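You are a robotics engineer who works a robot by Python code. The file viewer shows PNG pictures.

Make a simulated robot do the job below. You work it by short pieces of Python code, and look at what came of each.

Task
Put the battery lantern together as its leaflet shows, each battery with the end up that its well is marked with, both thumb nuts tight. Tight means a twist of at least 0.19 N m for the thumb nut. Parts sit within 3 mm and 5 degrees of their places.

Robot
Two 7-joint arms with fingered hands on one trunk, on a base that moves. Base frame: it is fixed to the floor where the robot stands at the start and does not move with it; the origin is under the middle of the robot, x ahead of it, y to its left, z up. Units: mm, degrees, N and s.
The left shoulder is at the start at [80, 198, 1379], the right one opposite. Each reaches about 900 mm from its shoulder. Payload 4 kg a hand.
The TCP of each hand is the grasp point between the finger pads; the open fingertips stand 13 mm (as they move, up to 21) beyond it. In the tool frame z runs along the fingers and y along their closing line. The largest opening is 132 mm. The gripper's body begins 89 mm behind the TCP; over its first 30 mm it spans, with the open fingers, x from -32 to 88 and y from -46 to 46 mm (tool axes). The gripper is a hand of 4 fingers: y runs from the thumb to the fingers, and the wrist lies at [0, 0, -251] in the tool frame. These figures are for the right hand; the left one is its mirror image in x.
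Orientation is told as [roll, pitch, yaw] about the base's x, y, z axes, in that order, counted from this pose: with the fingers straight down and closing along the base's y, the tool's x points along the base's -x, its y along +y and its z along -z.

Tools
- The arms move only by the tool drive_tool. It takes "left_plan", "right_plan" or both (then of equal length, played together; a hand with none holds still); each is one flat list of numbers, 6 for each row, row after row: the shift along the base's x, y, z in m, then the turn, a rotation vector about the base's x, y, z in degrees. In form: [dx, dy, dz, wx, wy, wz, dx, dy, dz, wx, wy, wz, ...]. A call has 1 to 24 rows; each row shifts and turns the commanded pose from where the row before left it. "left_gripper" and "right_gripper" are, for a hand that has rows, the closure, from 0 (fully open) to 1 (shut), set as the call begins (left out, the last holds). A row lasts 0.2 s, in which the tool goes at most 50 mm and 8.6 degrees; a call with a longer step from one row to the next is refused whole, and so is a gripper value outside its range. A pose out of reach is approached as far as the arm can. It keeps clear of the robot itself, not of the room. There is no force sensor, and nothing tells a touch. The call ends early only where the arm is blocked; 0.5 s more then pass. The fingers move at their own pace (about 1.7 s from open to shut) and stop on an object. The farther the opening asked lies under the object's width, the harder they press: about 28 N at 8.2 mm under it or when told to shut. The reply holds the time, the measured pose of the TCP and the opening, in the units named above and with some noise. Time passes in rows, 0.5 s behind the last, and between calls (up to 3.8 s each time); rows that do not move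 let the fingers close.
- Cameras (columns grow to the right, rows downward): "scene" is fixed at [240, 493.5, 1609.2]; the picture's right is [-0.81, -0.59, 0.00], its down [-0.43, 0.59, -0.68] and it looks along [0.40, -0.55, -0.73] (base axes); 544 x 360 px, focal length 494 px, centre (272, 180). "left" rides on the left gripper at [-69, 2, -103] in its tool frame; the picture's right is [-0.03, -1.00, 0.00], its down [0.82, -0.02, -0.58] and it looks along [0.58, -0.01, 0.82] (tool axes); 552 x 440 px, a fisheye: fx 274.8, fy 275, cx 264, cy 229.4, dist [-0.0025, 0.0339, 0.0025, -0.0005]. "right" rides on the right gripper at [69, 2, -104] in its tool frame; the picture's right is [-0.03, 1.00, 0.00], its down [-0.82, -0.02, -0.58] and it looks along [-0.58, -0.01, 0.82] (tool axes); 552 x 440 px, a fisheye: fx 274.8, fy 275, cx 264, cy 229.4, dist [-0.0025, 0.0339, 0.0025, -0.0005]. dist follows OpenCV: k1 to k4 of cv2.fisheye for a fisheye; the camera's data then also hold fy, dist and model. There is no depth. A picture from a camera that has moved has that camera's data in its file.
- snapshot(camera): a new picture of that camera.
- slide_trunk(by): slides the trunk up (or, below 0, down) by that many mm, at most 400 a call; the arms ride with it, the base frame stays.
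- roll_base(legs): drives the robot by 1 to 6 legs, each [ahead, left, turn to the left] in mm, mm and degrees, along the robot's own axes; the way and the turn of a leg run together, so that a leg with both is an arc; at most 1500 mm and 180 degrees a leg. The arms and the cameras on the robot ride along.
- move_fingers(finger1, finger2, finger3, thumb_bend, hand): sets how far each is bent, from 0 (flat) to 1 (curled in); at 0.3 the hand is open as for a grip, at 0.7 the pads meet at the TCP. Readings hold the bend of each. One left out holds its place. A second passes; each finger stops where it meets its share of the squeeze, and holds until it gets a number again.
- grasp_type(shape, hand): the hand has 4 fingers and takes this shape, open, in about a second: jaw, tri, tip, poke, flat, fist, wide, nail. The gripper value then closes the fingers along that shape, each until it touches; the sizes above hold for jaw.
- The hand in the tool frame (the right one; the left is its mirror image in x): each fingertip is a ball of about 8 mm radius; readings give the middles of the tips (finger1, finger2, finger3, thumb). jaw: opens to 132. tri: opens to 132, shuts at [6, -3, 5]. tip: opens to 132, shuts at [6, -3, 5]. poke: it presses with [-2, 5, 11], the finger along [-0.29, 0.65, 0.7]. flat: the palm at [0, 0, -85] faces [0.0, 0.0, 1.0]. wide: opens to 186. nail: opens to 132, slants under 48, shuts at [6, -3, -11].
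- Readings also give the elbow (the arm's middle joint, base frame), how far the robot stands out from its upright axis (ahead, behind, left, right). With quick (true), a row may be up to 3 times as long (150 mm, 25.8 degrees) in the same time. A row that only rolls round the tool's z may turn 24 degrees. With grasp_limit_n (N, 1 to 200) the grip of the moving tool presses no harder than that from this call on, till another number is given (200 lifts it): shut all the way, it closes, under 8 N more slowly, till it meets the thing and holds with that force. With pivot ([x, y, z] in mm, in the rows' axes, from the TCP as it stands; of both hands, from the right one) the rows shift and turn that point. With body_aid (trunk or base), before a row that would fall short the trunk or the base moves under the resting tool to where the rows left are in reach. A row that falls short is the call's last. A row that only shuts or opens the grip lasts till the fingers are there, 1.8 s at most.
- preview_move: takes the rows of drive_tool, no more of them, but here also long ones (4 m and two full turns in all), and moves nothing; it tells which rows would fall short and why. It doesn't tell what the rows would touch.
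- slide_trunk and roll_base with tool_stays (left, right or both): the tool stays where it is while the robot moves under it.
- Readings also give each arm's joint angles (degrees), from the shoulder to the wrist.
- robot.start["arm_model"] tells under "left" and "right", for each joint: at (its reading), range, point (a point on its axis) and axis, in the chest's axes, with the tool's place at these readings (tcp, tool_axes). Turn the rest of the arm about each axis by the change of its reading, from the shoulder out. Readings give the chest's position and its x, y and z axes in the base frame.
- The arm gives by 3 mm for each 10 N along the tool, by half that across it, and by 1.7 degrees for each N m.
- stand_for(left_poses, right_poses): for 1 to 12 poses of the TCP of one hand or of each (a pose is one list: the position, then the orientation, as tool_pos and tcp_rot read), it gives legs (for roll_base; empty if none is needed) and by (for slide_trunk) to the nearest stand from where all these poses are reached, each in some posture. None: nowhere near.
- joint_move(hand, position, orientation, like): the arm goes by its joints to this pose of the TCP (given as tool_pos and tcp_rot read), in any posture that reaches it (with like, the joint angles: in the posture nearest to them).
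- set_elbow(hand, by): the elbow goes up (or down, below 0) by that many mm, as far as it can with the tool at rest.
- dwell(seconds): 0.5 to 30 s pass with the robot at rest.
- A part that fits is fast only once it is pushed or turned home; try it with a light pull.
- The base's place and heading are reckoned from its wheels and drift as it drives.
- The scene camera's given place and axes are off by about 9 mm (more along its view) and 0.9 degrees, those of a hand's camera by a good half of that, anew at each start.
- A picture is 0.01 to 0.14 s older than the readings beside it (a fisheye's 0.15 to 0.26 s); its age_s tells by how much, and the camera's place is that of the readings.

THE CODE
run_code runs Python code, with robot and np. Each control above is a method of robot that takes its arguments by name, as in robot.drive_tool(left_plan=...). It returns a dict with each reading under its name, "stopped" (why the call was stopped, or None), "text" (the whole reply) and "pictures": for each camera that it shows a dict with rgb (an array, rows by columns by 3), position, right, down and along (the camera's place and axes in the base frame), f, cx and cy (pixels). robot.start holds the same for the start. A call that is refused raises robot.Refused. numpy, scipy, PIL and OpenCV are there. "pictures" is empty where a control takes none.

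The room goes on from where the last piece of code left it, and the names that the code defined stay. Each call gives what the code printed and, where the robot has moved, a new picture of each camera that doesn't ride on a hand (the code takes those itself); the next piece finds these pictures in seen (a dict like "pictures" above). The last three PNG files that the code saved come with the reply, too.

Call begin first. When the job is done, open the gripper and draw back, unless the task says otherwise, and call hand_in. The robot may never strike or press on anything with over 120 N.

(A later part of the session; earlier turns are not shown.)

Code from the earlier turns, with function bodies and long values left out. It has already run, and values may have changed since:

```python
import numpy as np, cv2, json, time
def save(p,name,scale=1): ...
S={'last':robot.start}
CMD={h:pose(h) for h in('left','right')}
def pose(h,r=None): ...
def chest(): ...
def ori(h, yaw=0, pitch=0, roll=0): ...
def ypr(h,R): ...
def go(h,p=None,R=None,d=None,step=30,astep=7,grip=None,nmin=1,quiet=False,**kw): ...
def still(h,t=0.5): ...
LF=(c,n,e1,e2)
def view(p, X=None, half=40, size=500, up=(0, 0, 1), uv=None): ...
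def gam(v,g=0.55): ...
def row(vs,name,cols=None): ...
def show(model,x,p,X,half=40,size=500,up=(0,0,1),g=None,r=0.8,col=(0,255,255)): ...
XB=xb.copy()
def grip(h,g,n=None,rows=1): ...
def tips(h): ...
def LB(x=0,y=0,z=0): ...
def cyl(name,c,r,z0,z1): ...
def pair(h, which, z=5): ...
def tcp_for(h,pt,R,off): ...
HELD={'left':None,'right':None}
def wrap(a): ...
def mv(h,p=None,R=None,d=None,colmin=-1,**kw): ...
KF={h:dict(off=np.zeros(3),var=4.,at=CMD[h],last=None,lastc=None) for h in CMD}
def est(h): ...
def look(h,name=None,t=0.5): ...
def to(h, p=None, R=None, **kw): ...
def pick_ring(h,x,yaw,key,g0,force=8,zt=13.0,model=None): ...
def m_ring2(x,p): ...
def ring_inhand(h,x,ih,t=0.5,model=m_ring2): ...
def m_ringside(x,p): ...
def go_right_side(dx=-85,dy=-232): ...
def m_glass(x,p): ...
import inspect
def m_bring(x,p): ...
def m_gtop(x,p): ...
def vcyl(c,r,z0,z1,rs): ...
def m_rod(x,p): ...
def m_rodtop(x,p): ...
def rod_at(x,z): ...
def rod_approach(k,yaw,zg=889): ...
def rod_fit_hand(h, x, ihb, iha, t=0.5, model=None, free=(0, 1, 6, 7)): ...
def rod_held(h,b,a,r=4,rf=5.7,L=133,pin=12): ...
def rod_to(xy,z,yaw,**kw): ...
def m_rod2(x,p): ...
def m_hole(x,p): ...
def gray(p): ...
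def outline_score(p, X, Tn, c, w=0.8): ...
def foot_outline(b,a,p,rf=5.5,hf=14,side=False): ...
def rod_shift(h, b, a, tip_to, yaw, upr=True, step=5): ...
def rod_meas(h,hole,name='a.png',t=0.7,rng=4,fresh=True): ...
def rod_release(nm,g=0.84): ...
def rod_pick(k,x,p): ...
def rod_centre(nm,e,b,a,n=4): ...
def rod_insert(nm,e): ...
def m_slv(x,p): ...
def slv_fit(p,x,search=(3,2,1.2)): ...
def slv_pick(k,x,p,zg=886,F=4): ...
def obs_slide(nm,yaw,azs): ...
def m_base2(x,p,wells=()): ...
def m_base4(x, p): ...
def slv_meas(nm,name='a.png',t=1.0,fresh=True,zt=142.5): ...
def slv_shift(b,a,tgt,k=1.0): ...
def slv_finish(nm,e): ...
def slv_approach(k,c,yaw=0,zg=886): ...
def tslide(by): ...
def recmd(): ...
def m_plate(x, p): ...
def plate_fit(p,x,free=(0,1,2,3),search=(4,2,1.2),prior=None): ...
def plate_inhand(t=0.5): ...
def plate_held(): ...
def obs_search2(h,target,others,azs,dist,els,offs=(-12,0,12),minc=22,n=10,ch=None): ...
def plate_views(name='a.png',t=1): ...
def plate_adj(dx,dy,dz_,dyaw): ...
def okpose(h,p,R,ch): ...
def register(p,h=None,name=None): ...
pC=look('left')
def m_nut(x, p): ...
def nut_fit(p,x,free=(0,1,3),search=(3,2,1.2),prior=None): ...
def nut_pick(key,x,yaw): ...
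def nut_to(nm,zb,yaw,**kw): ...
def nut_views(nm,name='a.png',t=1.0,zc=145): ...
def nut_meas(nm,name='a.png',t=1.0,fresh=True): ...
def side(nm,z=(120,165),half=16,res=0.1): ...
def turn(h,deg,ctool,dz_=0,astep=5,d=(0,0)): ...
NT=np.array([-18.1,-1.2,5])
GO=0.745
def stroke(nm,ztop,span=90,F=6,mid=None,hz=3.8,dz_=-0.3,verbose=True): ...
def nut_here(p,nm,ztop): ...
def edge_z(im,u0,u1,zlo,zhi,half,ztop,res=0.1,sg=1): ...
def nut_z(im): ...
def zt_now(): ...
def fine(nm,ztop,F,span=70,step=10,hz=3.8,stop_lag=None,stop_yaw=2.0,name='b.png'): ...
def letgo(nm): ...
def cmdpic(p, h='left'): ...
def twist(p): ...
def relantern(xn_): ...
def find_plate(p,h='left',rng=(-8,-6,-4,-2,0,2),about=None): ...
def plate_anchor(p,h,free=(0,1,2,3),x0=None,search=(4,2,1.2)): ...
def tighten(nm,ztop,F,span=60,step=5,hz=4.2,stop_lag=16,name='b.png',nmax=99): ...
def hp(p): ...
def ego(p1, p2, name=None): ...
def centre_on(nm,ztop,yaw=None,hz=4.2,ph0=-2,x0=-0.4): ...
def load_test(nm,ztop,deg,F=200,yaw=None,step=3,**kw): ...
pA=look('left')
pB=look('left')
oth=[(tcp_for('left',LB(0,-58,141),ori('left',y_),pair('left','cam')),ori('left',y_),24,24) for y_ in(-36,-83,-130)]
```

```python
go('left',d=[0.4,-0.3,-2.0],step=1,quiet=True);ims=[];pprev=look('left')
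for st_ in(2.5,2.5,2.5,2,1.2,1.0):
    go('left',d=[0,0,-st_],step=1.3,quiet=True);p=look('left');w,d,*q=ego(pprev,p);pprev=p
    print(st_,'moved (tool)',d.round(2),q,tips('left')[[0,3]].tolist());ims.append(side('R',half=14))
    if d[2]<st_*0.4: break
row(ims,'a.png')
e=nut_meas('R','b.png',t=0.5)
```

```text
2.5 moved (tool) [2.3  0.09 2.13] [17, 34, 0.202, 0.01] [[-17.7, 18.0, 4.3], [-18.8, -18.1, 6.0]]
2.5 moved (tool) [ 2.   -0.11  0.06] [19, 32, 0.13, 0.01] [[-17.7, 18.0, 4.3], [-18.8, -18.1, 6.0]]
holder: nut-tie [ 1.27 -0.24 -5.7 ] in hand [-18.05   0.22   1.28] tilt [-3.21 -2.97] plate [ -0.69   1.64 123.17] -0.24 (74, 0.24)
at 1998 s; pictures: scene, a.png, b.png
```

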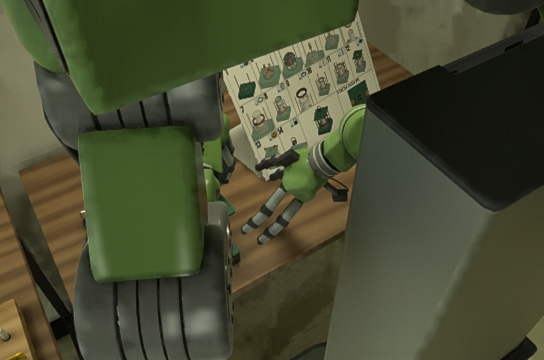

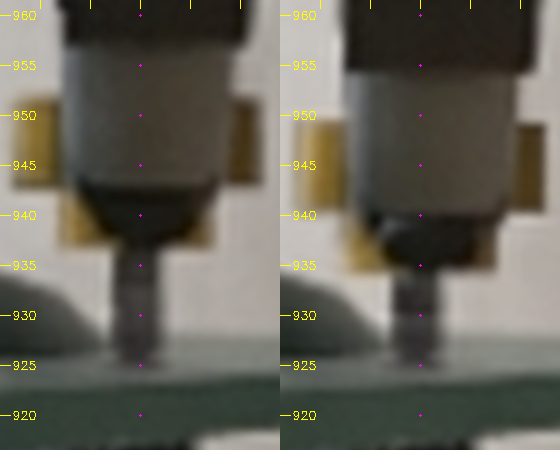

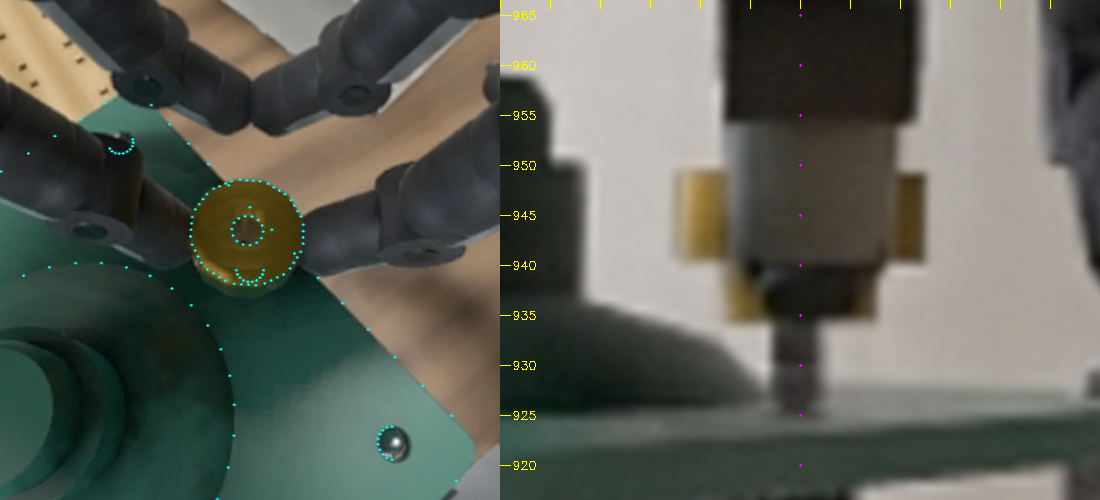

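```python
ims=[]
for st_ in(2.2,2.0,1.2,1.0):
    go('left',d=[-0.05,0.05,-st_],step=1.3,quiet=True);still('left')
    print(st_,pose('left')[0]-CMD['left'][0],tips('left')[[0,3]].tolist());ims.append(side('R',half=14))
row(ims,'a.png')
e=nut_meas('R','b.png',t=0.5)
```

```text
2.2 [ 0.41 -0.04  1.03] [[-17.7, 18.0, 4.3], [-18.8, -18.1, 6.0]]
2.0 [0.74 0.56 1.93] [[-18.4, 17.9, 6.4], [-18.8, -18.1, 6.0]]
1.2 [0.12 0.03 0.83] [[-18.1, 18.9, 5.8], [-18.8, -18.1, 6.0]]
1.0 [-0.15 -0.03  1.23] [[-18.1, 18.9, 5.8], [-18.8, -18.1, 6.0]]
holder: nut-tie [ 0.02  0.51 -9.29] in hand [-18.82   0.09  -1.59] tilt [-0.97 -1.49] plate [ -0.04   1.66 123.2 ] -0.23 (74, 0.2)
at 2002 s; pictures: scene, a.png, b.png
```

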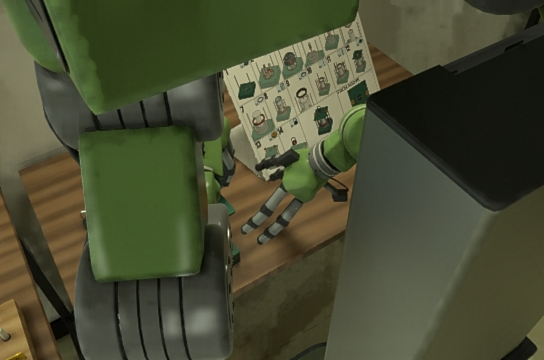

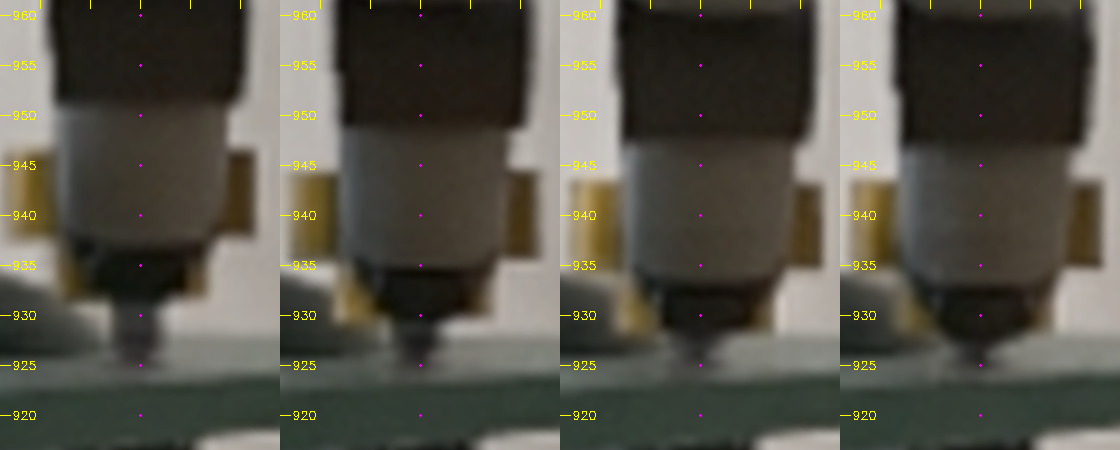

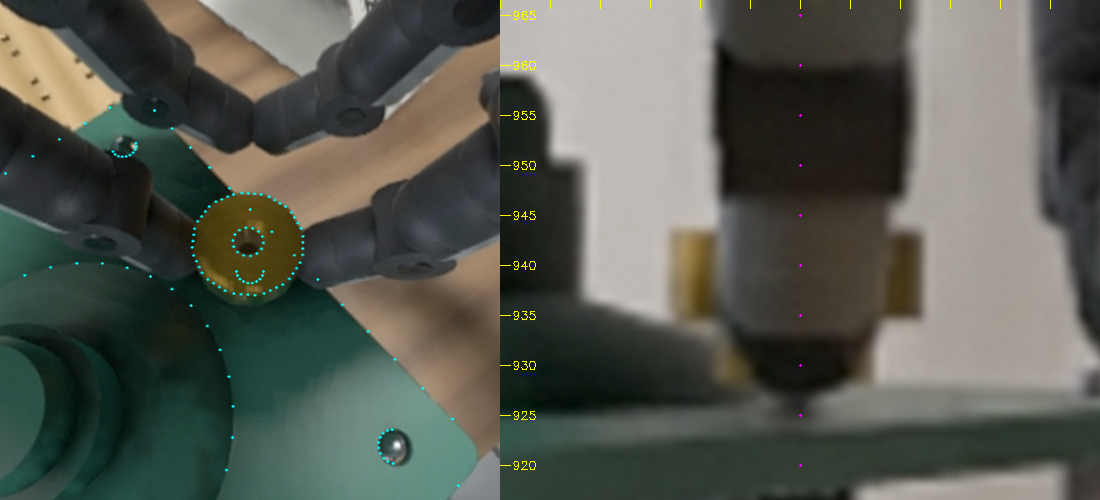

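```python
turn('left',-90,np.array([-18.2,-0.2,5]),0,astep=5)
S['nuts']=['L','R'];HELD['left']=None;S['turned']=90
p=look('left');print(nut_here(p,'R',147.7)[1:3])
grip('left',GO);still('left')
def nut_z(im):
    zt=XB[2]+155;a=edge_z(im,9,11.3,937,948,17,zt,sg=-1);b=edge_z(im,9,11.3,929.5,938,17,zt,sg=1);return round(a,2),round(b,2),round(edge_z(im,-16.5,-14,927,937,17,zt,sg=-1),2)
ims=[side('R',z=(122,155),half=17)];print(nut_z(ims[0]))
def zt_now(): return 147.8-0.9*S['turned']/360
for k in range(4):
    im,ph,xq=stroke('R',zt_now(),hz=3.8,F=10);ims.append(im);z=nut_z(im);print('   z',np.round(z,2),round((z[0]+z[1])/2-z[2],2))
    if np.linalg.norm(xq[:2]-XB[:2])>4 or abs(xq[3]-XB[3])>1.2: break
row(ims,'a.png');row([show(m_nut,S['p2'][1],S['p2'][0],S['p2'][1][:3],30,450,g=0.8)],'b.png')
```

```text
(array([-18.09,  -0.9 ,  -1.18]), np.float64(2.0925495599052226))
(np.float64(942.89), np.float64(934.04), np.float64(935.33))
stroke -90 total 180 start [-17.8  -0.7   1. ] 2 end [-17.6  -1.2   0.6] 2 plate [0.7 2.1] -0.3 yaw err -0.06 [[-18.1, 16.4, 4.5], [-19.2, -19.0, 5.0]]
   z [943.07 934.03 935.37] 3.18
stroke -90 total 270 start [-18.4  -0.1   1.9] -1 end [-17.8  -0.9   1.9] 6 plate [0.9 1.2] -0.3 yaw err -0.09 [[-17.8, 18.4, 5.0], [-18.3, -17.8, 4.9]]
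   z [942.97 934.04 935.38] 3.12
stroke -60 total 330 start [-17.9  -1.    1.7] -1 end [-16.5  -0.6   1.3] -9 plate [0.6 2. ] -0.4 yaw err -0.19 [[-17.6, 18.8, 3.9], [-19.7, -18.4, 4.8]]
   z [942.76 934.   930.53] 7.85
stroke -90 total 420 start [-18.1  -0.6   1.8] -1 end [-16.6  -1.2   1.7] -11 plate [0.2 2.1] -0.2 yaw err -0.06 [[-18.2, 17.9, 5.3], [-19.1, -19.2, 5.1]]
   z [942.37 933.7  935.39] 2.65
at 2057 s; pictures: scene, a.png, b.png
```

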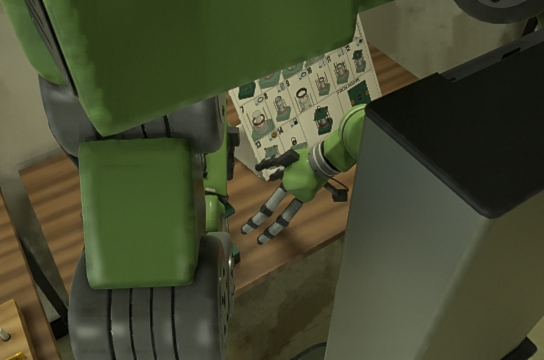

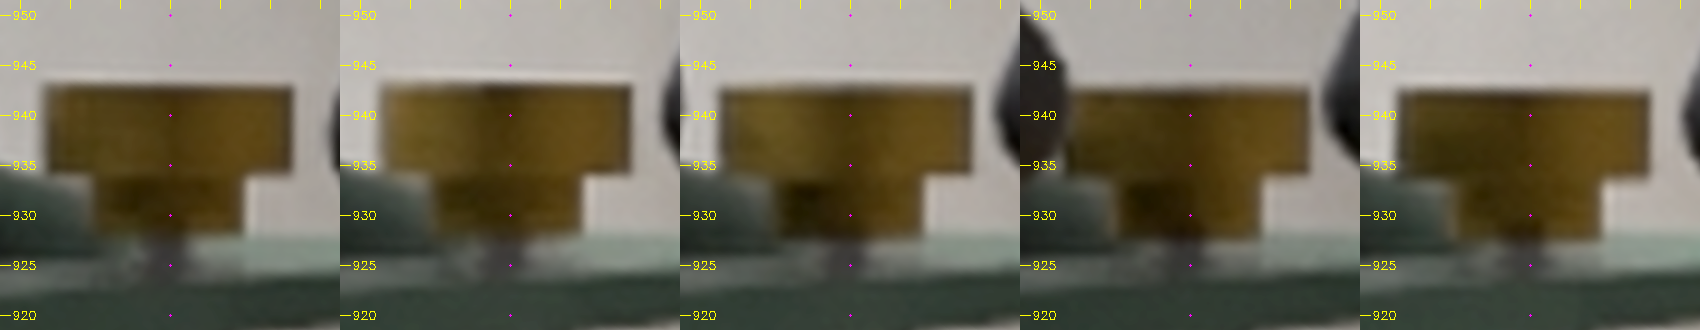

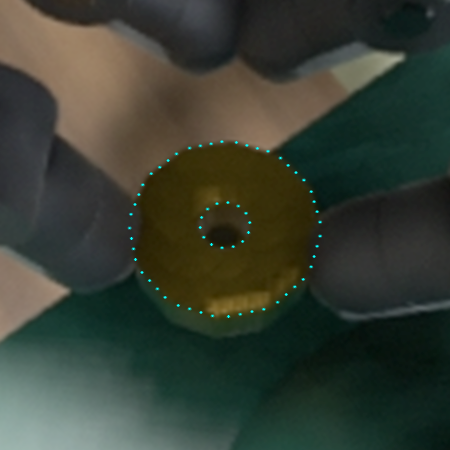

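```python
def chroma(p):
    if 'chroma' not in p:
        q={k:v for k,v in p.items() if k not in('coef','gray','co','cf')};f=p['rgb'].astype(np.float32)+8
        L=np.log(f);c=(L[...,0]-L[...,2])*110+60;y=np.log(f.mean(2))*70-150
        q['rgb']=np.clip(np.stack([c,y,(L[...,0]-L[...,1])*110+128],-1),0,255).astype(np.uint8);p['chroma']=q
    return p['chroma']
q=chroma(S['p2'][0]);print([k for k in q.keys()])
row([view(q,S['p2'][1][:3],22,450),gam(view(S['p2'][0],S['p2'][1][:3],22,450),0.45)],'a.png')
```

```text
['position', 'right', 'down', 'along', 'f', 'cx', 'cy', 'fy', 'dist', 'model', 'age_s', 'rgb', 'cam', 'tcp', 'q', 'tips', 'id', 'oth', 'occ']
at 2057 s; pictures: a.png
```

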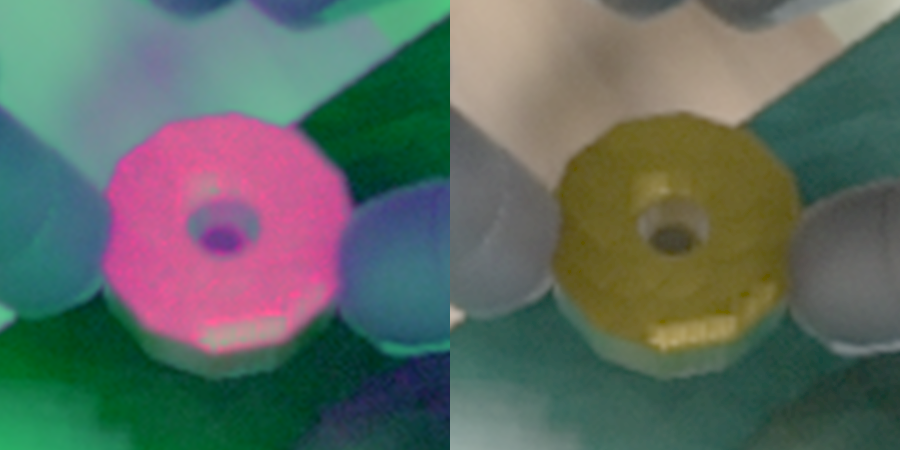

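```python
src=inspect.getsource(nut_here).replace("x2=nut_fit(p,x1","p=chroma(p);x2=nut_fit(p,x1");exec(src)
print(nut_here(S['p2'][0],'R',zt_now())[:3],S['amp'])
ims=ims[-1:]
for k in range(8):
    im,ph,xq=stroke('R',zt_now(),hz=3.8,F=10);ims.append(im);z=nut_z(im);print('   z',np.round(z,2),round((z[0]+z[1])/2,2))
    if np.linalg.norm(xq[:2]-XB[:2])>4 or abs(xq[3]-XB[3])>1.2: break
row(ims,'a.png',cols=5);row([show(m_nut,S['p2'][1],S['p2'][0],S['p2'][1][:3],30,450,g=0.5)],'b.png')
```

```text
(array([592.43, 339.26, 943.59,   8.34,  12.57,   3.09,   0.  ,   0.  ]), array([-16.69,  -0.86,   1.91]), np.float64(-13.599186555411592)) 0.1800624995457448
stroke -60 total 480 start [-17.9  -0.7   1.6] 3 end [-17.6  -0.7   0.9] 3 plate [0.2 2. ] -0.4 yaw err 0.06 [[-18.3, 18.1, 4.7], [-19.3, -18.2, 5.7]]
   z [942.35 933.49 930.55] 937.92
stroke -90 total 570 start [-18.6  -0.3   1.3] 3 end [-17.2  -0.7   0.6] -6 plate [0.3 1.8] -0.2 yaw err -0.18 [[-18.0, 16.5, 5.0], [-18.4, -18.9, 5.1]]
   z [943.25 933.33 935.43] 938.29
stroke -90 total 660 start [-17.6   1.2   0.3] 10 end [-18.7  -1.    1.7] 3 plate [0.9 1.7] -0.1 yaw err 0.24 [[-18.4, 17.3, 4.4], [-18.3, -19.0, 4.5]]
   z [941.95 933.04 930.55] 937.5
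stroke -60 total 720 start [-18.4  -0.9   0.8] 1 end [-18.   -0.5   0.2] 4 plate [-0.2  1.7] -0.1 yaw err -0.13 [[-18.1, 17.8, 5.7], [-17.6, -19.9, 4.6]]
   z [941.63 933.11 935.49] 937.37
stroke -90 total 810 start [-17.8  -0.9   1.5] -1 end [-17.1  -1.2   1.4] 3 plate [0.7 1.7] -0.1 yaw err -0.24 [[-17.8, 16.8, 5.3], [-17.7, -19.3, 5.6]]
   z [946.32 932.22 935.39] 939.27
stroke -90 total 900 start [-17.6   0.    1.1] -1 end [-15.3  -0.3   1.4] 14 plate [0.3 1.9] -0.1 yaw err -0.48 [[-18.4, 16.0, 5.4], [-19.3, -18.5, 5.6]]
   z [941.41 931.96 935.36] 936.68
stroke -90 total 990 start [-18.4  -0.5   2. ] 4 end [-17.5  -1.2   1.6] 10 plate [-0.1  1.5] 0.1 yaw err -0.06 [[-18.2, 19.0, 5.0], [-18.1, -19.8, 4.7]]
   z [941.15 932.28 935.46] 936.71
stroke -90 total 1080 start [-18.6   0.1   1.8] 0 end [-16.9  -0.1   0.8] -13 plate [0.5 1.5] 0.1 yaw err -0.17 [[-18.0, 18.3, 3.9], [-18.5, -18.1, 4.6]]
   z [940.63 932.04 935.38] 936.34
at 2159 s; pictures: scene, a.png, b.png
```

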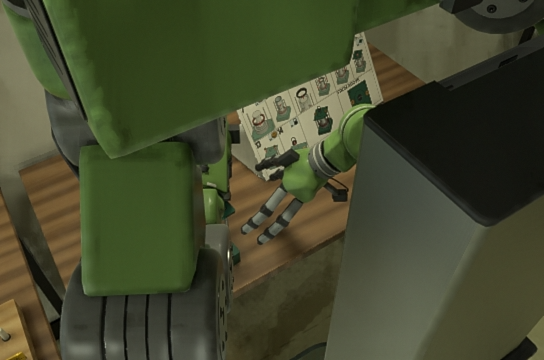

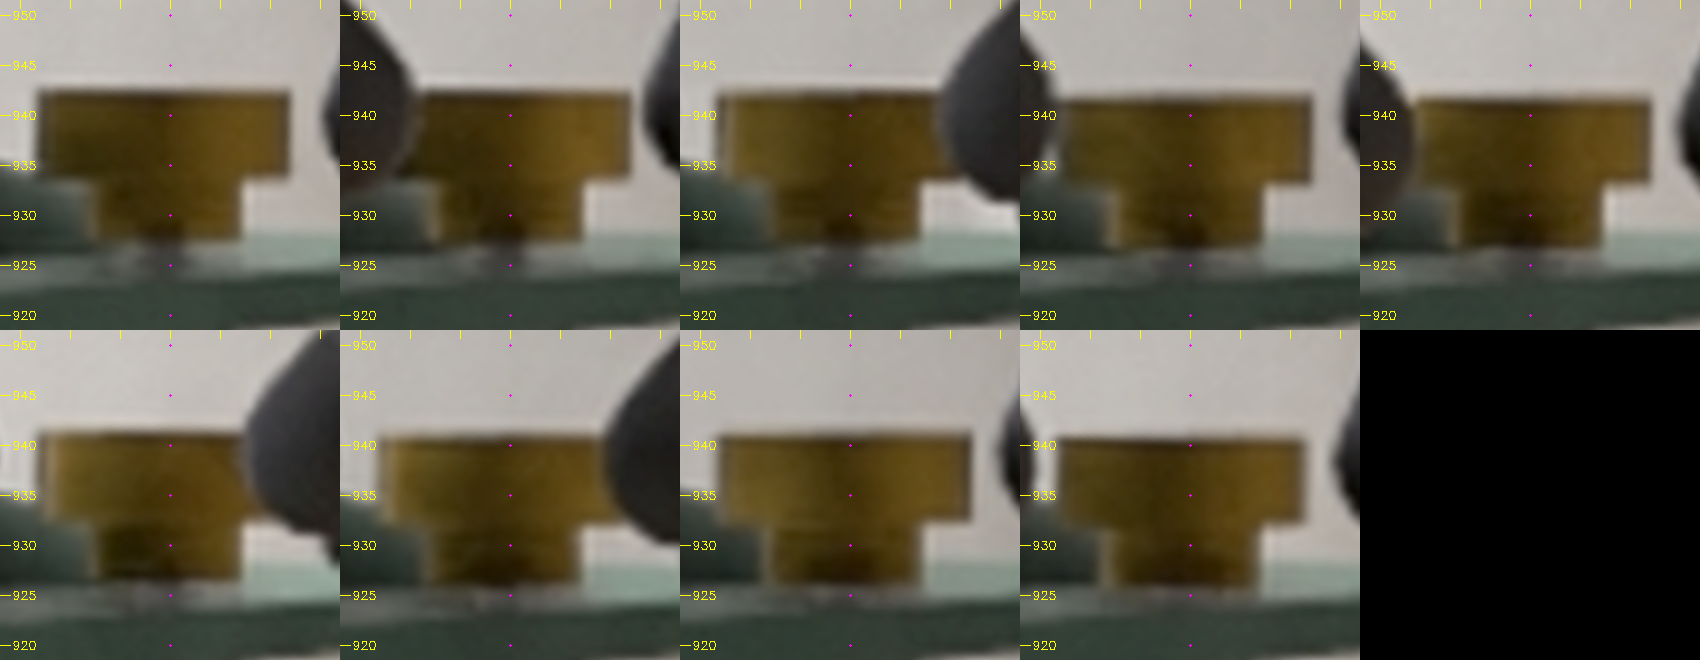

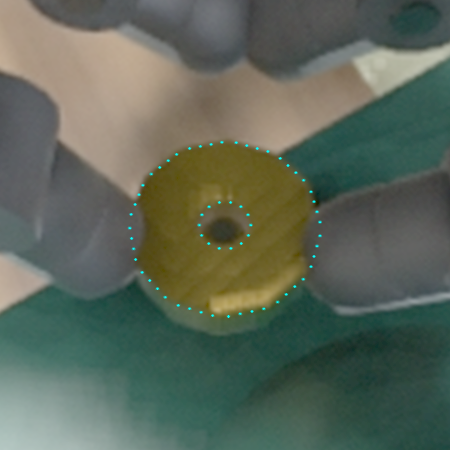

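```python
src=inspect.getsource(stroke).replace("d=ih-[NT[0],","d=ih-[NT[0]+S['x0'],");exec(src);S['x0']=-0.7
def zt_now(): return 147.8-0.78*S['turned']/360
ims=ims[-1:]
for k in range(5):
    im,ph,xq=stroke('R',zt_now(),hz=3.7,F=10,span=80);ims.append(im);z=nut_z(im);print('   z',np.round(z,2),round((z[0]+z[1])/2,2))
    if np.linalg.norm(xq[:2]-XB[:2])>4 or abs(xq[3]-XB[3])>1.2: break
row(ims,'a.png',cols=3);row([show(m_nut,S['p2'][1],S['p2'][0],S['p2'][1][:3],30,450,g=0.5)],'b.png');print(S['last']['left_joint angles'],chest()[0])
```

```text
stroke -90 total 1170 start [-18.7  -0.6   0.7] -1 end [-17.9  -0.8   1.1] 4 plate [0.5 1.2] -0.0 yaw err -0.06 [[-17.8, 17.0, 4.7], [-18.9, -18.8, 4.9]]
   z [940.46 931.54 935.42] 936.0
stroke -90 total 1260 start [-18.5  -0.4   1.3] 5 end [-16.2  -0.6   1.2] -12 plate [0.4 1.7] -0.1 yaw err -0.46 [[-18.5, 17.1, 5.1], [-19.3, -18.0, 5.2]]
   z [940.4  931.31 935.43] 935.86
stroke -60 total 1320 start [-18.5  -1.3   1.1] -1 end [-18.5  -1.3   1.3] 7 plate [1.1 1.4] 0.0 yaw err -0.03 [[-18.2, 17.0, 5.2], [-19.0, -18.5, 4.8]]
   z [940.52 931.49 928.01] 936.0
stroke -90 total 1410 start [-19.1  -0.5   1.5] -4 end [-17.9   0.3   1.3] 2 plate [1.  0.8] -0.1 yaw err -0.46 [[-17.6, 18.2, 4.7], [-18.6, -16.8, 6.0]]
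   z [940.02 931.27 935.44] 935.64
stroke -90 total 1500 start [-19.   -0.7   1.2] 4 end [-17.2   0.2   1.2] -5 plate [0.3 0.7] -0.3 yaw err -0.06 [[-18.2, 18.1, 5.3], [-18.1, -18.2, 4.5]]
   z [939.77 931.1  935.44] 935.44
[-29.5, -52.4, 83.3, 74.1, 48.3, -131.9, -145.3] [ 245.79  270.58 1377.3 ]
at 2215 s; pictures: scene, a.png, b.png
```

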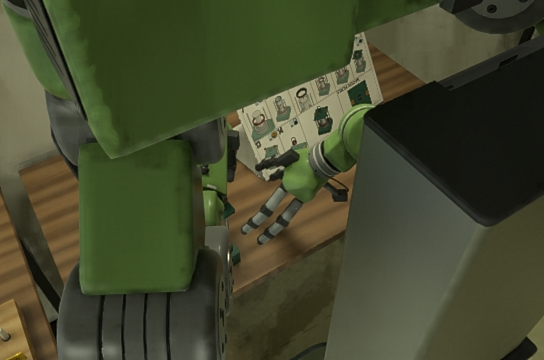

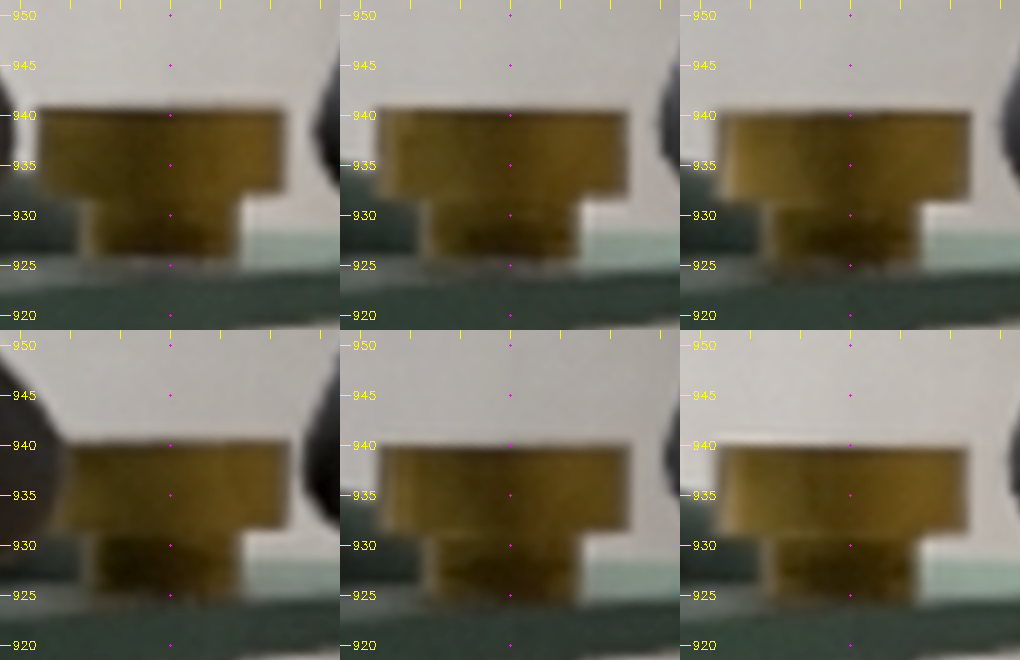

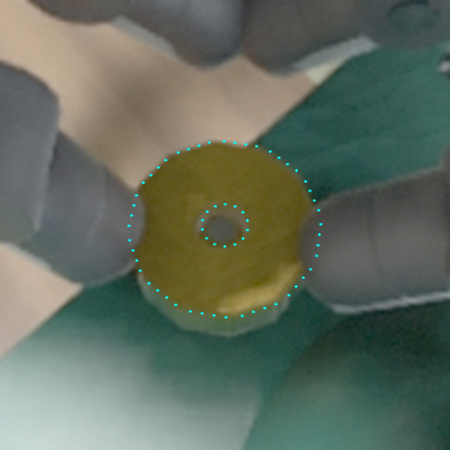

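```python
src=inspect.getsource(fine).replace("d=ih-[NT[0],","d=ih-[NT[0]+S['x0'],").replace("look('left',t=0.8)","look('left',t=1.8)").replace("240),0.8)","240),0.5)");exec(src)
tot,nut,xq=fine('R',144.3,12,stop_lag=18)
im=letgo('R')
turn('left',wrap(-80-ypr('left',CMD['left'][1])[0]),NT,astep=8);p=look('left');save(p['rgb'],'a.png');print(LF)
```

```text
gripped -48 [-18.4  -0.9   0.9] 0 [[-18.5, 18.1, 4.9], [-18.7, -17.5, 4.4]] yaw err -0.36
hand 10 nut 7.4 lantern 0.09 [-0.  2.] yaw err 0.04 in hand [-19.2  -0.7   0.5] [[-18.1, 17.2, 5.4], [-18.7, -17.5, 4.4]]
hand 20 nut 15.0 lantern 0.1 [0.1 2.2] yaw err -0.16 in hand [-18.9  -1.    0.9] [[-18.1, 17.2, 5.4], [-18.7, -17.5, 4.4]]
hand 30 nut 26.8 lantern 0.22 [0.1 1.7] yaw err 0.14 in hand [-19.   -0.5   0.7] [[-18.3, 16.5, 4.7], [-18.7, -17.5, 4.4]]
hand 40 nut 39.1 lantern 0.14 [-0.1  1.5] yaw err -0.16 in hand [-18.4  -0.4   1.2] [[-17.7, 18.3, 5.5], [-18.6, -18.1, 3.6]]
hand 50 nut 48.5 lantern 0.15 [0.3 1.9] yaw err 0.14 in hand [-18.6  -0.4   0.8] [[-17.6, 17.8, 5.1], [-17.9, -17.5, 4.6]]
hand 60 nut 57.8 lantern 0.13 [0.5 1.7] yaw err 0.04 in hand [-18.8  -0.7   0.8] [[-17.6, 17.8, 5.1], [-19.5, -18.3, 4.9]]
hand 70 nut 66.0 lantern 0.0 [0.9 1.8] yaw err 0.04 in hand [-19.1  -0.5   1. ] [[-17.6, 17.8, 5.1], [-19.5, -18.3, 4.9]]
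   z [939.82 930.84 930.52] 4.81
(array([796.3 , -15.38, 911.73]), array([ 0.85,  0.16, -0.5 ]), array([ 0.18, -0.98,  0.  ]), array([0.49, 0.09, 0.87]))
at 2237 s; pictures: scene, b.png, a.png
```

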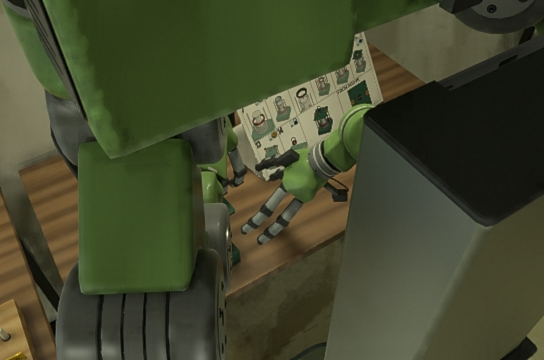

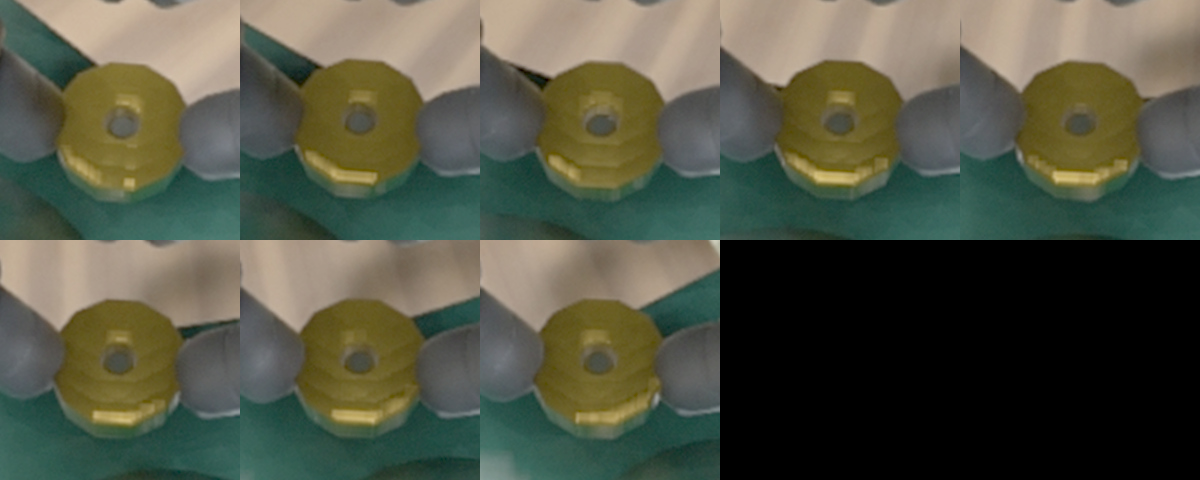

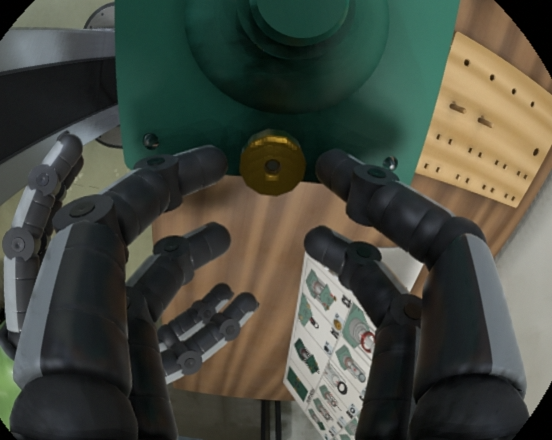

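```python
src=inspect.getsource(ego).replace("    Xp=o+D*","""    Xt=o+D*((775-o[2])/np.minimum(D[:,2],-1e-3))[:,None];tr=(abs(Xt[:,0]-862)<110)&(abs(Xt[:,1]-386)<82);X=np.where(tr[:,None],Xt,X)
    c_,n_,e1,e2=LF;sl=((c_-o)@n_)/(D@n_);Xl=o+D*sl[:,None];onl=(sl>0)&(abs((Xl-c_)@e1)<215)&(abs((Xl-c_)@e2)<178);X=np.where(onl[:,None],Xl,X)
    Xp=o+D*""");exec(src)
p1=look('left');go('left',d=[0,0,1.5],step=1,quiet=True);p2=look('left');print('1.5 up',ego(p1,p2,'c.png'))
turn('left',-1.5,NT);p3=look('left');turn('left',-1.5,NT);p4=look('left');print('1.5 deg',ego(p3,p4))
for k in range(3):
    tot,nut,xq=fine('R',144.2,12,stop_lag=15)
    im=letgo('R')
    if tot-nut>10 or abs(xq[3]-XB[3])>1: break
row([im],'a.png')
```

```text
1.5 up (array([-0.01,  0.  , -0.01]), array([-0.39,  0.57, -0.88]), 73, 80, 0.069, 0.009)
1.5 deg (array([ 0.03, -0.01, -1.5 ]), array([ 0.23, -0.28, -0.15]), 59, 76, 0.1, 0.011)
gripped -56 [-19.1  -0.4   0.7] 1 [[-18.3, 18.5, 4.3], [-18.0, -17.6, 4.7]] yaw err 0.08
hand 10 nut 8.7 lantern -0.05 [-0.1  1.9] yaw err -0.12 in hand [-18.6  -0.9   1.2] [[-18.3, 18.5, 4.3], [-18.0, -17.6, 4.7]]
hand 20 nut 18.2 lantern -0.17 [0.3 1.9] yaw err -0.02 in hand [-18.6  -0.6   1.2] [[-18.3, 18.5, 4.3], [-18.0, -17.6, 4.7]]
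hand 30 nut 27.7 lantern -0.12 [-0.1  1.4] yaw err -0.22 in hand [-18.6  -0.3   1.2] [[-18.3, 18.5, 4.3], [-18.0, -17.6, 4.7]]
hand 40 nut 36.3 lantern -0.07 [0.5 1.3] yaw err -0.12 in hand [-18.3  -0.5   1.6] [[-18.3, 18.5, 4.3], [-18.0, -17.6, 4.7]]
hand 50 nut 46.5 lantern -0.08 [0.4 1.3] yaw err 0.18 in hand [-18.7  -0.4   1.1] [[-18.0, 17.8, 4.3], [-19.3, -18.2, 5.5]]
hand 60 nut 55.7 lantern -0.14 [0.5 1. ] yaw err -0.12 in hand [-18.3  -0.7   1.7] [[-18.5, 18.1, 5.2], [-19.3, -18.2, 5.5]]
   z [939.9  930.84 928.07] 7.3
gripped -48 [-19.3  -0.6   1.1] -3 [[-17.6, 17.8, 4.8], [-18.9, -18.1, 4.8]] yaw err -0.06
hand 10 nut 4.4 lantern -0.14 [-0.5  2.1] yaw err 0.14 in hand [-19.2  -0.4   0.8] [[-17.6, 17.8, 4.8], [-18.9, -18.1, 4.8]]
hand 20 nut 11.1 lantern -0.4 [0.1 2.3] yaw err -0.16 in hand [-19.   -0.4   1.3] [[-17.6, 17.8, 4.8], [-18.9, -18.1, 4.8]]
hand 30 nut 18.5 lantern -0.07 [0.6 1.6] yaw err 0.04 in hand [-18.1  -0.9   1.5] [[-18.0, 17.0, 4.3], [-18.9, -18.1, 4.8]]
hand 40 nut 30.0 lantern -0.2 [0.  1.7] yaw err 0.14 in hand [-18.2  -0.6   1.2] [[-18.0, 17.5, 5.5], [-18.9, -18.1, 4.8]]
hand 50 nut 29.4 lantern -0.26 [-0.2  0.4] yaw err -0.26 in hand [-15.8  -0.2   1.1] [[-17.6, 16.4, 5.2], [-19.2, -16.3, 5.3]]
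   z [939.96 930.87 930.55] 4.87
at 2273 s; pictures: scene, c.png, b.png, a.png
```

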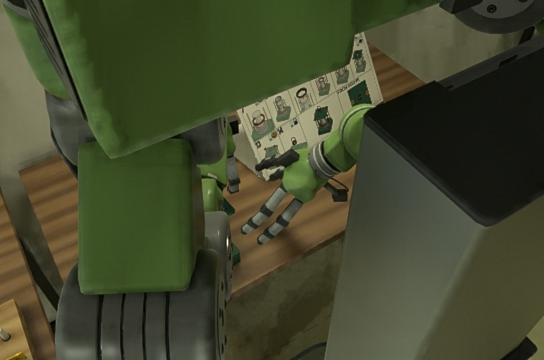

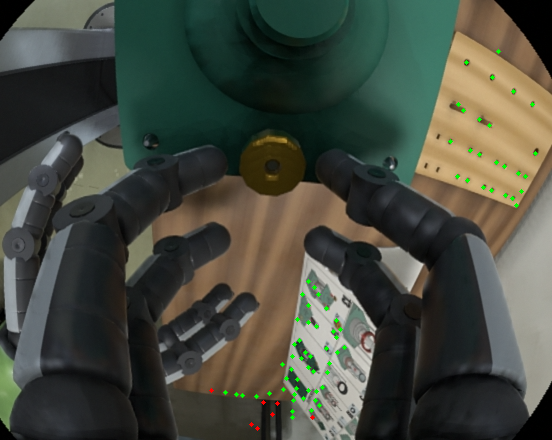

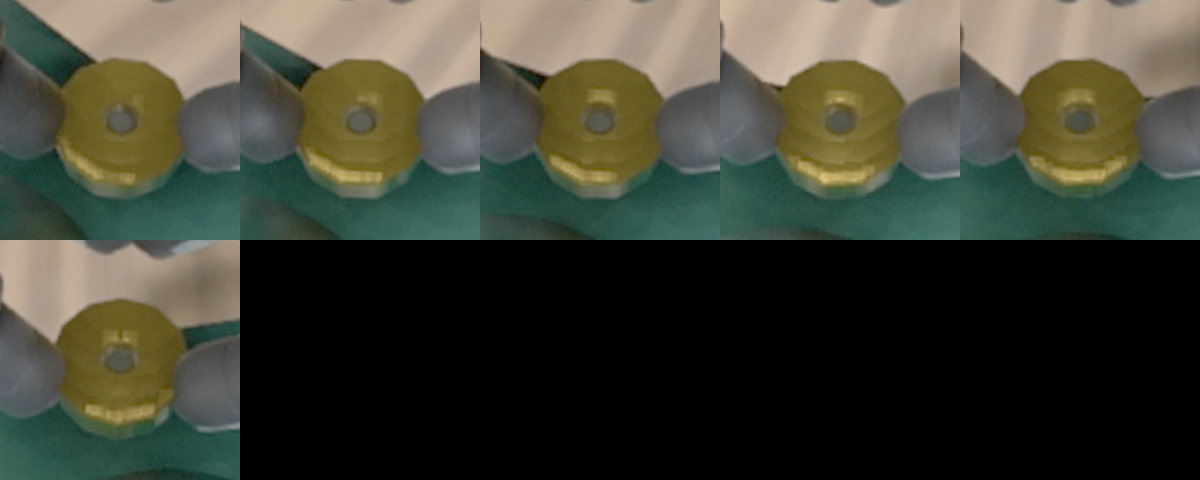

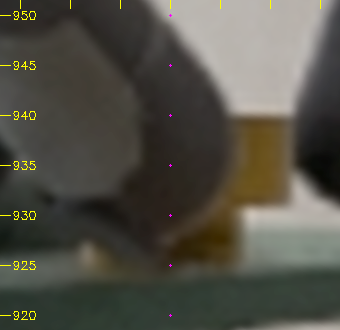

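```python
vs=[]
for k in range(5):
    T_,adv=load_test('R',144.1,22 if k<3 else 18,yaw=-70,x0=-0.9)
    vs+=[gam(view(q_,S['lt'][4][:3],22,200),0.5) for q_ in S['lt'][:4]]
    if adv<2.5 or abs(T_)>0.4: break
row(vs,'a.png',cols=4)
```

```text
yaw -77 in hand [-19.3  -0.2   0.4] ph -4 grip moved the hand [-0.04  0.04 -0.05] [ 0.04 -0.67  0.47]
  turned 22 in hand [-19.2   0.3  -0.4] ph 3 [[-17.4, 17.7, 4.0], [-17.9, -16.3, 5.1]] | relax in 1 s 0.011 | spring-back [ 0.08 -0.1  -0.11] shift [-0.91  0.78 -0.32] [25, 27, 0.077, 0.016] => twist 0.068 corrected 0.161 N m; nut went 13.0 plate -0.23
yaw -63 in hand [-18.9  -1.2   0.6] ph -1 grip moved the hand [-0.06  0.01 -0.03] [-0.03 -0.1   0.6 ]
  turned 22 in hand [-19.4  -0.3   0. ] ph 5 [[-18.5, 17.2, 4.6], [-19.4, -17.3, 4.8]] | relax in 1 s 0.039 | spring-back [ 0.06 -0.11 -0.37] shift [-0.49 -0.06 -0.39] [37, 50, 0.109, 0.013] => twist 0.215 corrected 0.207 N m; nut went 15.1 plate -0.26
yaw -77 in hand [-19.3  -1.1   0.8] ph -2 grip moved the hand [-0.06 -0.02 -0.08] [ 0.04 -0.67  0.72]
  turned 22 in hand [-18.3  -0.5  -0. ] ph 7 [[-18.7, 17.2, 3.5], [-18.7, -17.1, 5.1]] | relax in 1 s 0.07 | spring-back [ 0.04 -0.02 -0.57] shift [-0.06 -0.76  0.25] [19, 26, 0.11, 0.02] => twist 0.335 corrected 0.245 N m; nut went 11.9 plate -0.19
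yaw -58 in hand [-19.   -0.4   0.4] ph -2 grip moved the hand [-0.06  0.01 -0.09] [-0.1   0.12 -0.07]
  turned 18 in hand [-19.4   0.    0.1] ph 8 [[-18.6, 18.0, 4.7], [-18.5, -16.1, 4.9]] | relax in 1 s -0.098 | spring-back [ 0.03 -0.   -0.5 ] shift [-0.17  0.58  0.22] [55, 71, 0.076, 0.009] => twist 0.297 corrected 0.367 N m; nut went 7.7 plate -0.14
yaw -66 in hand [-18.7  -0.7   1.3] ph 0 grip moved the hand [-0.06  0.02  0.01] [-0.03  0.17  0.65]
  turned 18 in hand [-19.2  -0.4   0.5] ph 9 [[-18.0, 17.5, 3.6], [-19.1, -17.0, 4.7]] | relax in 1 s 0.017 | spring-back [ 0.01 -0.08 -0.47] shift [-0.52 -0.09  0.46] [35, 50, 0.142, 0.013] => twist 0.276 corrected 0.265 N m; nut went 7.9 plate -0.22
at 2343 s; pictures: scene, a.png
```

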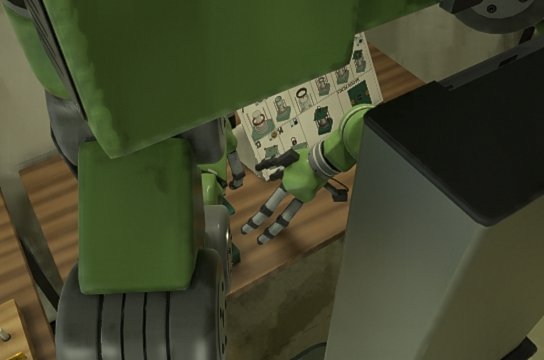

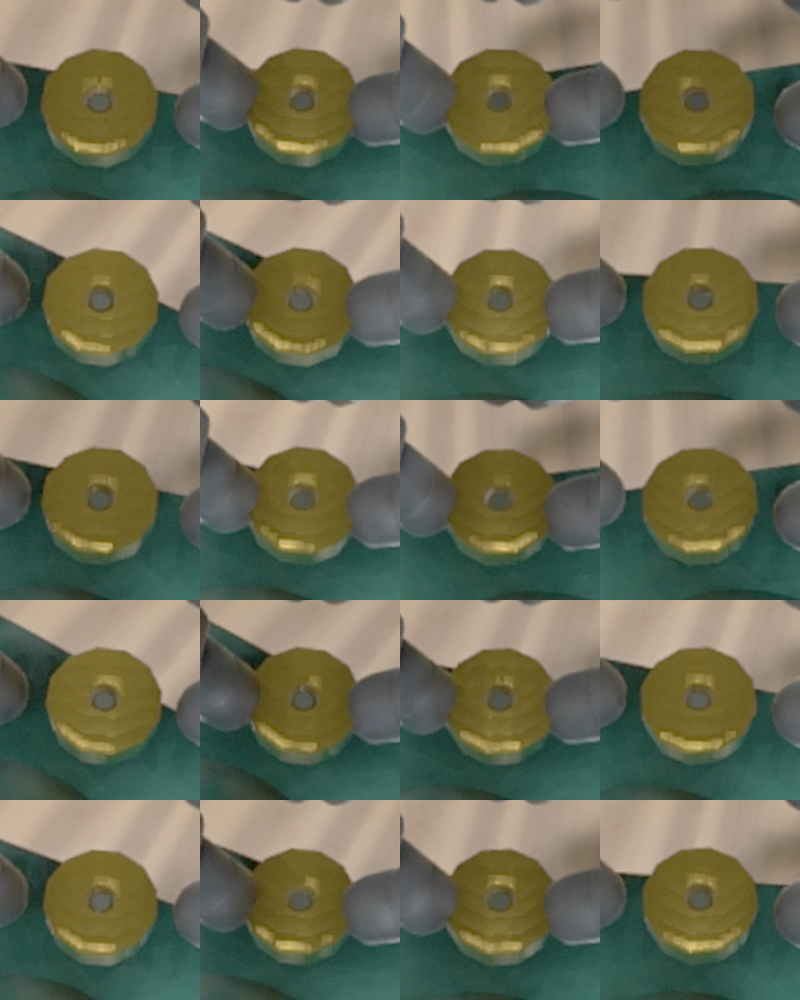

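```python
vs=[]
for k in range(4):
    T_,adv=load_test('R',144.1,16,yaw=-68,x0=-0.9)
    vs+=[gam(view(q_,S['lt'][4][:3],22,200),0.5) for q_ in S['lt'][:4]]
    if adv<2.5: break
row(vs,'a.png',cols=4)
```

```text
yaw -73 in hand [-19.3  -0.5   1.2] ph -2 grip moved the hand [-0.06 -0.03 -0.05] [ 0.03 -0.36  0.77]
  turned 16 in hand [-19.4  -0.5   0.7] ph 10 [[-18.4, 17.8, 5.6], [-19.2, -17.4, 4.4]] | relax in 1 s 0.003 | spring-back [ 0.15 -0.06 -0.51] shift [ 0.   -0.27 -0.08] [24, 34, 0.109, 0.026] => twist 0.299 corrected 0.267 N m; nut went 3.9 plate -0.34
yaw -78 in hand [-19.1  -0.3   1.1] ph -3 grip moved the hand [-0.05  0.05 -0.01] [ 0.05 -0.    0.58]
  turned 16 in hand [-18.7  -0.7  -0. ] ph 11 [[-18.1, 17.1, 4.8], [-19.5, -17.9, 4.1]] | relax in 1 s -0.426 | spring-back [ 0.05 -0.15 -0.44] shift [ 0.18 -0.11  0.52] [23, 28, 0.116, 0.022] => twist 0.262 corrected 0.249 N m; nut went 1.8 plate -0.25
at 2372 s; pictures: scene, a.png
```

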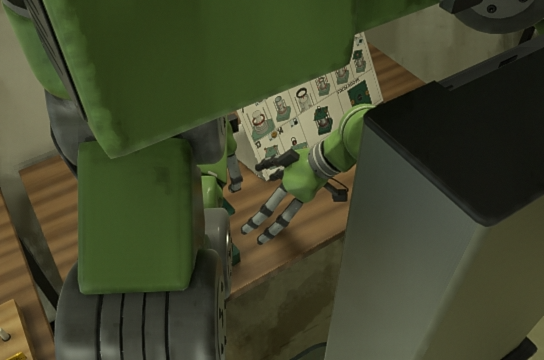

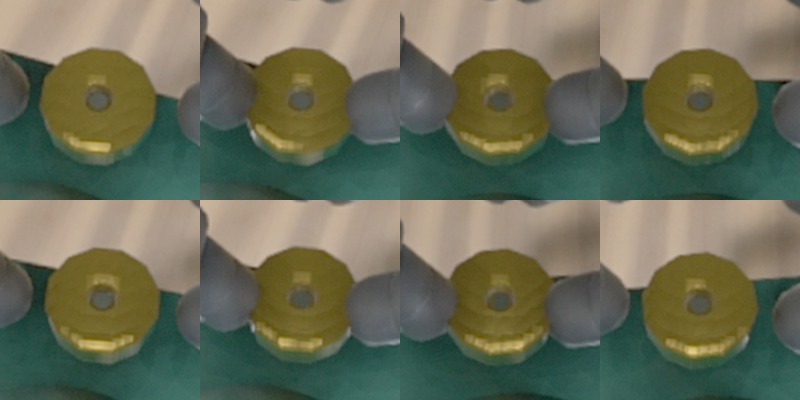

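```python
cyl('L_nutR',LB(0,-58,0),13,920,941)
mv('left',d=[0,0,55],step=10,quiet=True,minc=-3,skip=['L_nutR'])
tslide(1402-chest()[0][2])
for h in CMD: KF[h]['var']=4
look('left');look('right',t=0);recmd()
R=ori('left',108);mv('left',[620,400,1005],[10,0],quiet=True);mv('left',tcp_for('left',LB(0,58,195),R,NT),R,quiet=True)
KF['left']['var']=4;look('left');recmd()
to('left',tcp_for('left',LB(0,58,160),R,NT),R,quiet=True,step=10,skip=['L_nutL','tieL'])
p=look('left');x2,ih,ph,xq=nut_here(p,'L',144.0);print(ih,ph,xq[:4],S['pq'],S['last']['left_joint angles'])
row([show(m_nut,x2,p,x2[:3],50,450,g=0.7)],'b.png')
if np.abs(ih[:2]-NT[:2]).max()<4:
    go('left',d=p['tcp'][1]@(ih-[NT[0]-0.9,-0.6,1.0]),step=3,quiet=True)
    T_,adv=load_test('L',144.0,15,x0=-0.9)
    row([gam(view(q_,S['lt'][4][:3],22,240),0.7) for q_ in S['lt'][:4]],'a.png')
```

```text
trunk 22.5 read-cmd [ 0.87 -0.95  4.81] t 2374.2
[-16.92   0.57  20.84] -7.7770057016983 [585.59 395.05 919.67   6.11] (54, 0.1) [0.0, -58.1, 76.0, 88.4, 50.6, -135.0, 68.4]
yaw 102 in hand [-18.6  -0.7   1.1] ph -3 grip moved the hand [ 0.06 -0.   -0.09] [ 0.04 -0.55  0.7 ]
  turned 15 in hand [-17.8  -0.3   0.3] ph 13 [[-18.1, 17.2, 4.1], [-18.7, -16.8, 5.3]] | relax in 1 s -0.436 | spring-back [-0.03 -0.04 -0.31] shift [ 0.5   0.45 -0.47] [47, 59, 0.109, 0.011] => twist 0.179 corrected 0.233 N m; nut went -1.0 plate -0.39
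at 2397 s; pictures: scene, b.png, a.png
```

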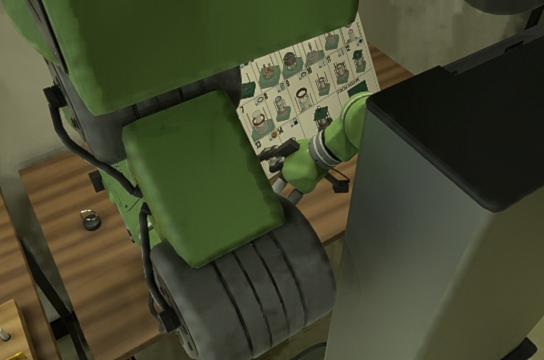

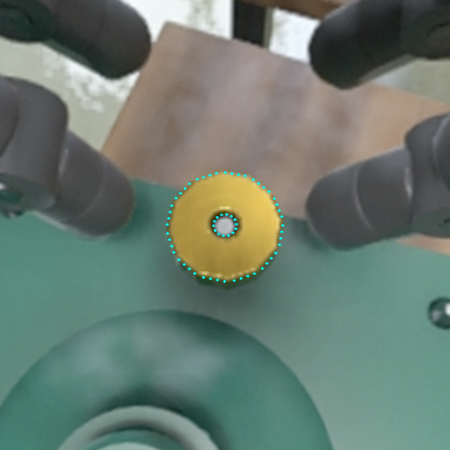

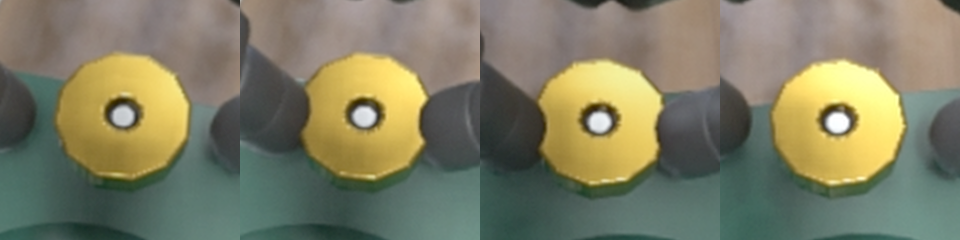

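```python
mv('left',d=[0,0,55],step=10,quiet=True,minc=-3,skip=['L_nutL'])
mv('left',[700,470,995],[30,0],quiet=True);mv('left',[760,520,930],[0,5],quiet=True)
mv('right',[540,215,965],[52,38],quiet=True)
tslide(1345-chest()[0][2])
grip('left',0.6)
KF['left']['var']=4;look('left');recmd()
mv('left',[735,545,850],[0,25],quiet=True);pA=look('left')
mv('left',[775,590,850],[-80,22],quiet=True);pB=look('left')
mv('left',[775,543,850],[-30,0],quiet=True);pC=look('left')
row([gam(view(p_,[775,543,780],35,450),0.6) for p_ in(pA,pB,pC)],'a.png')
```

```text
trunk -46.4 read-cmd [ 1.06 -0.38  3.3 ] t 2405.8
Traceback (most recent call last):
  File "code292", line 7, in <module>
    mv('left',[735,545,850],[0,25],quiet=True);pA=look('left')
    ~~^^^^^^^^^^^^^^^^^^^^^^^^^^^^^^^^^^^^^^^^
  File "code72", line 12, in mv
    if len(q) and colmargin(q).min()<colmin: raise RuntimeError('column %s at %.2f'%(q[colmargin(q).argmin()].round(),s))
                                             ^^^^^^^^^^^^^^^^^^^^^^^^^^^^^^^^^^^^^^^^^^^^^^^^^^^^^^^^^^^^^^^^^^^^^^^^^^^^
RuntimeError: column [ 14. -50.  92.  43.  27. -72. -86.] at 1.00
at 2407 s; pictures: scene
```

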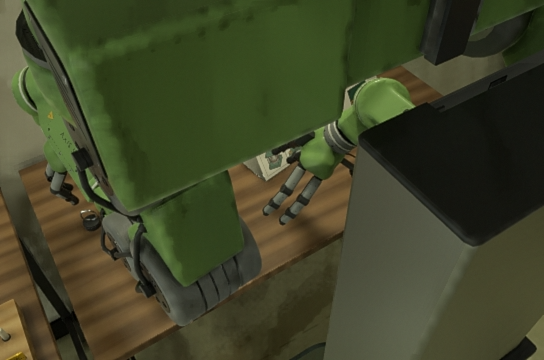

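```python
mv('left',[765,545,850],[0,10],quiet=True);pA=look('left')
mv('left',[780,585,850],[-85,25],quiet=True);pB=look('left')
mv('left',[775,543,850],[-30,0],quiet=True);pC=look('left')
row([gam(view(p_,[775,543,780],35,450),0.6) for p_ in(pA,pB,pC)],'a.png')
```

```text
at 2415 s; pictures: scene, a.png
```

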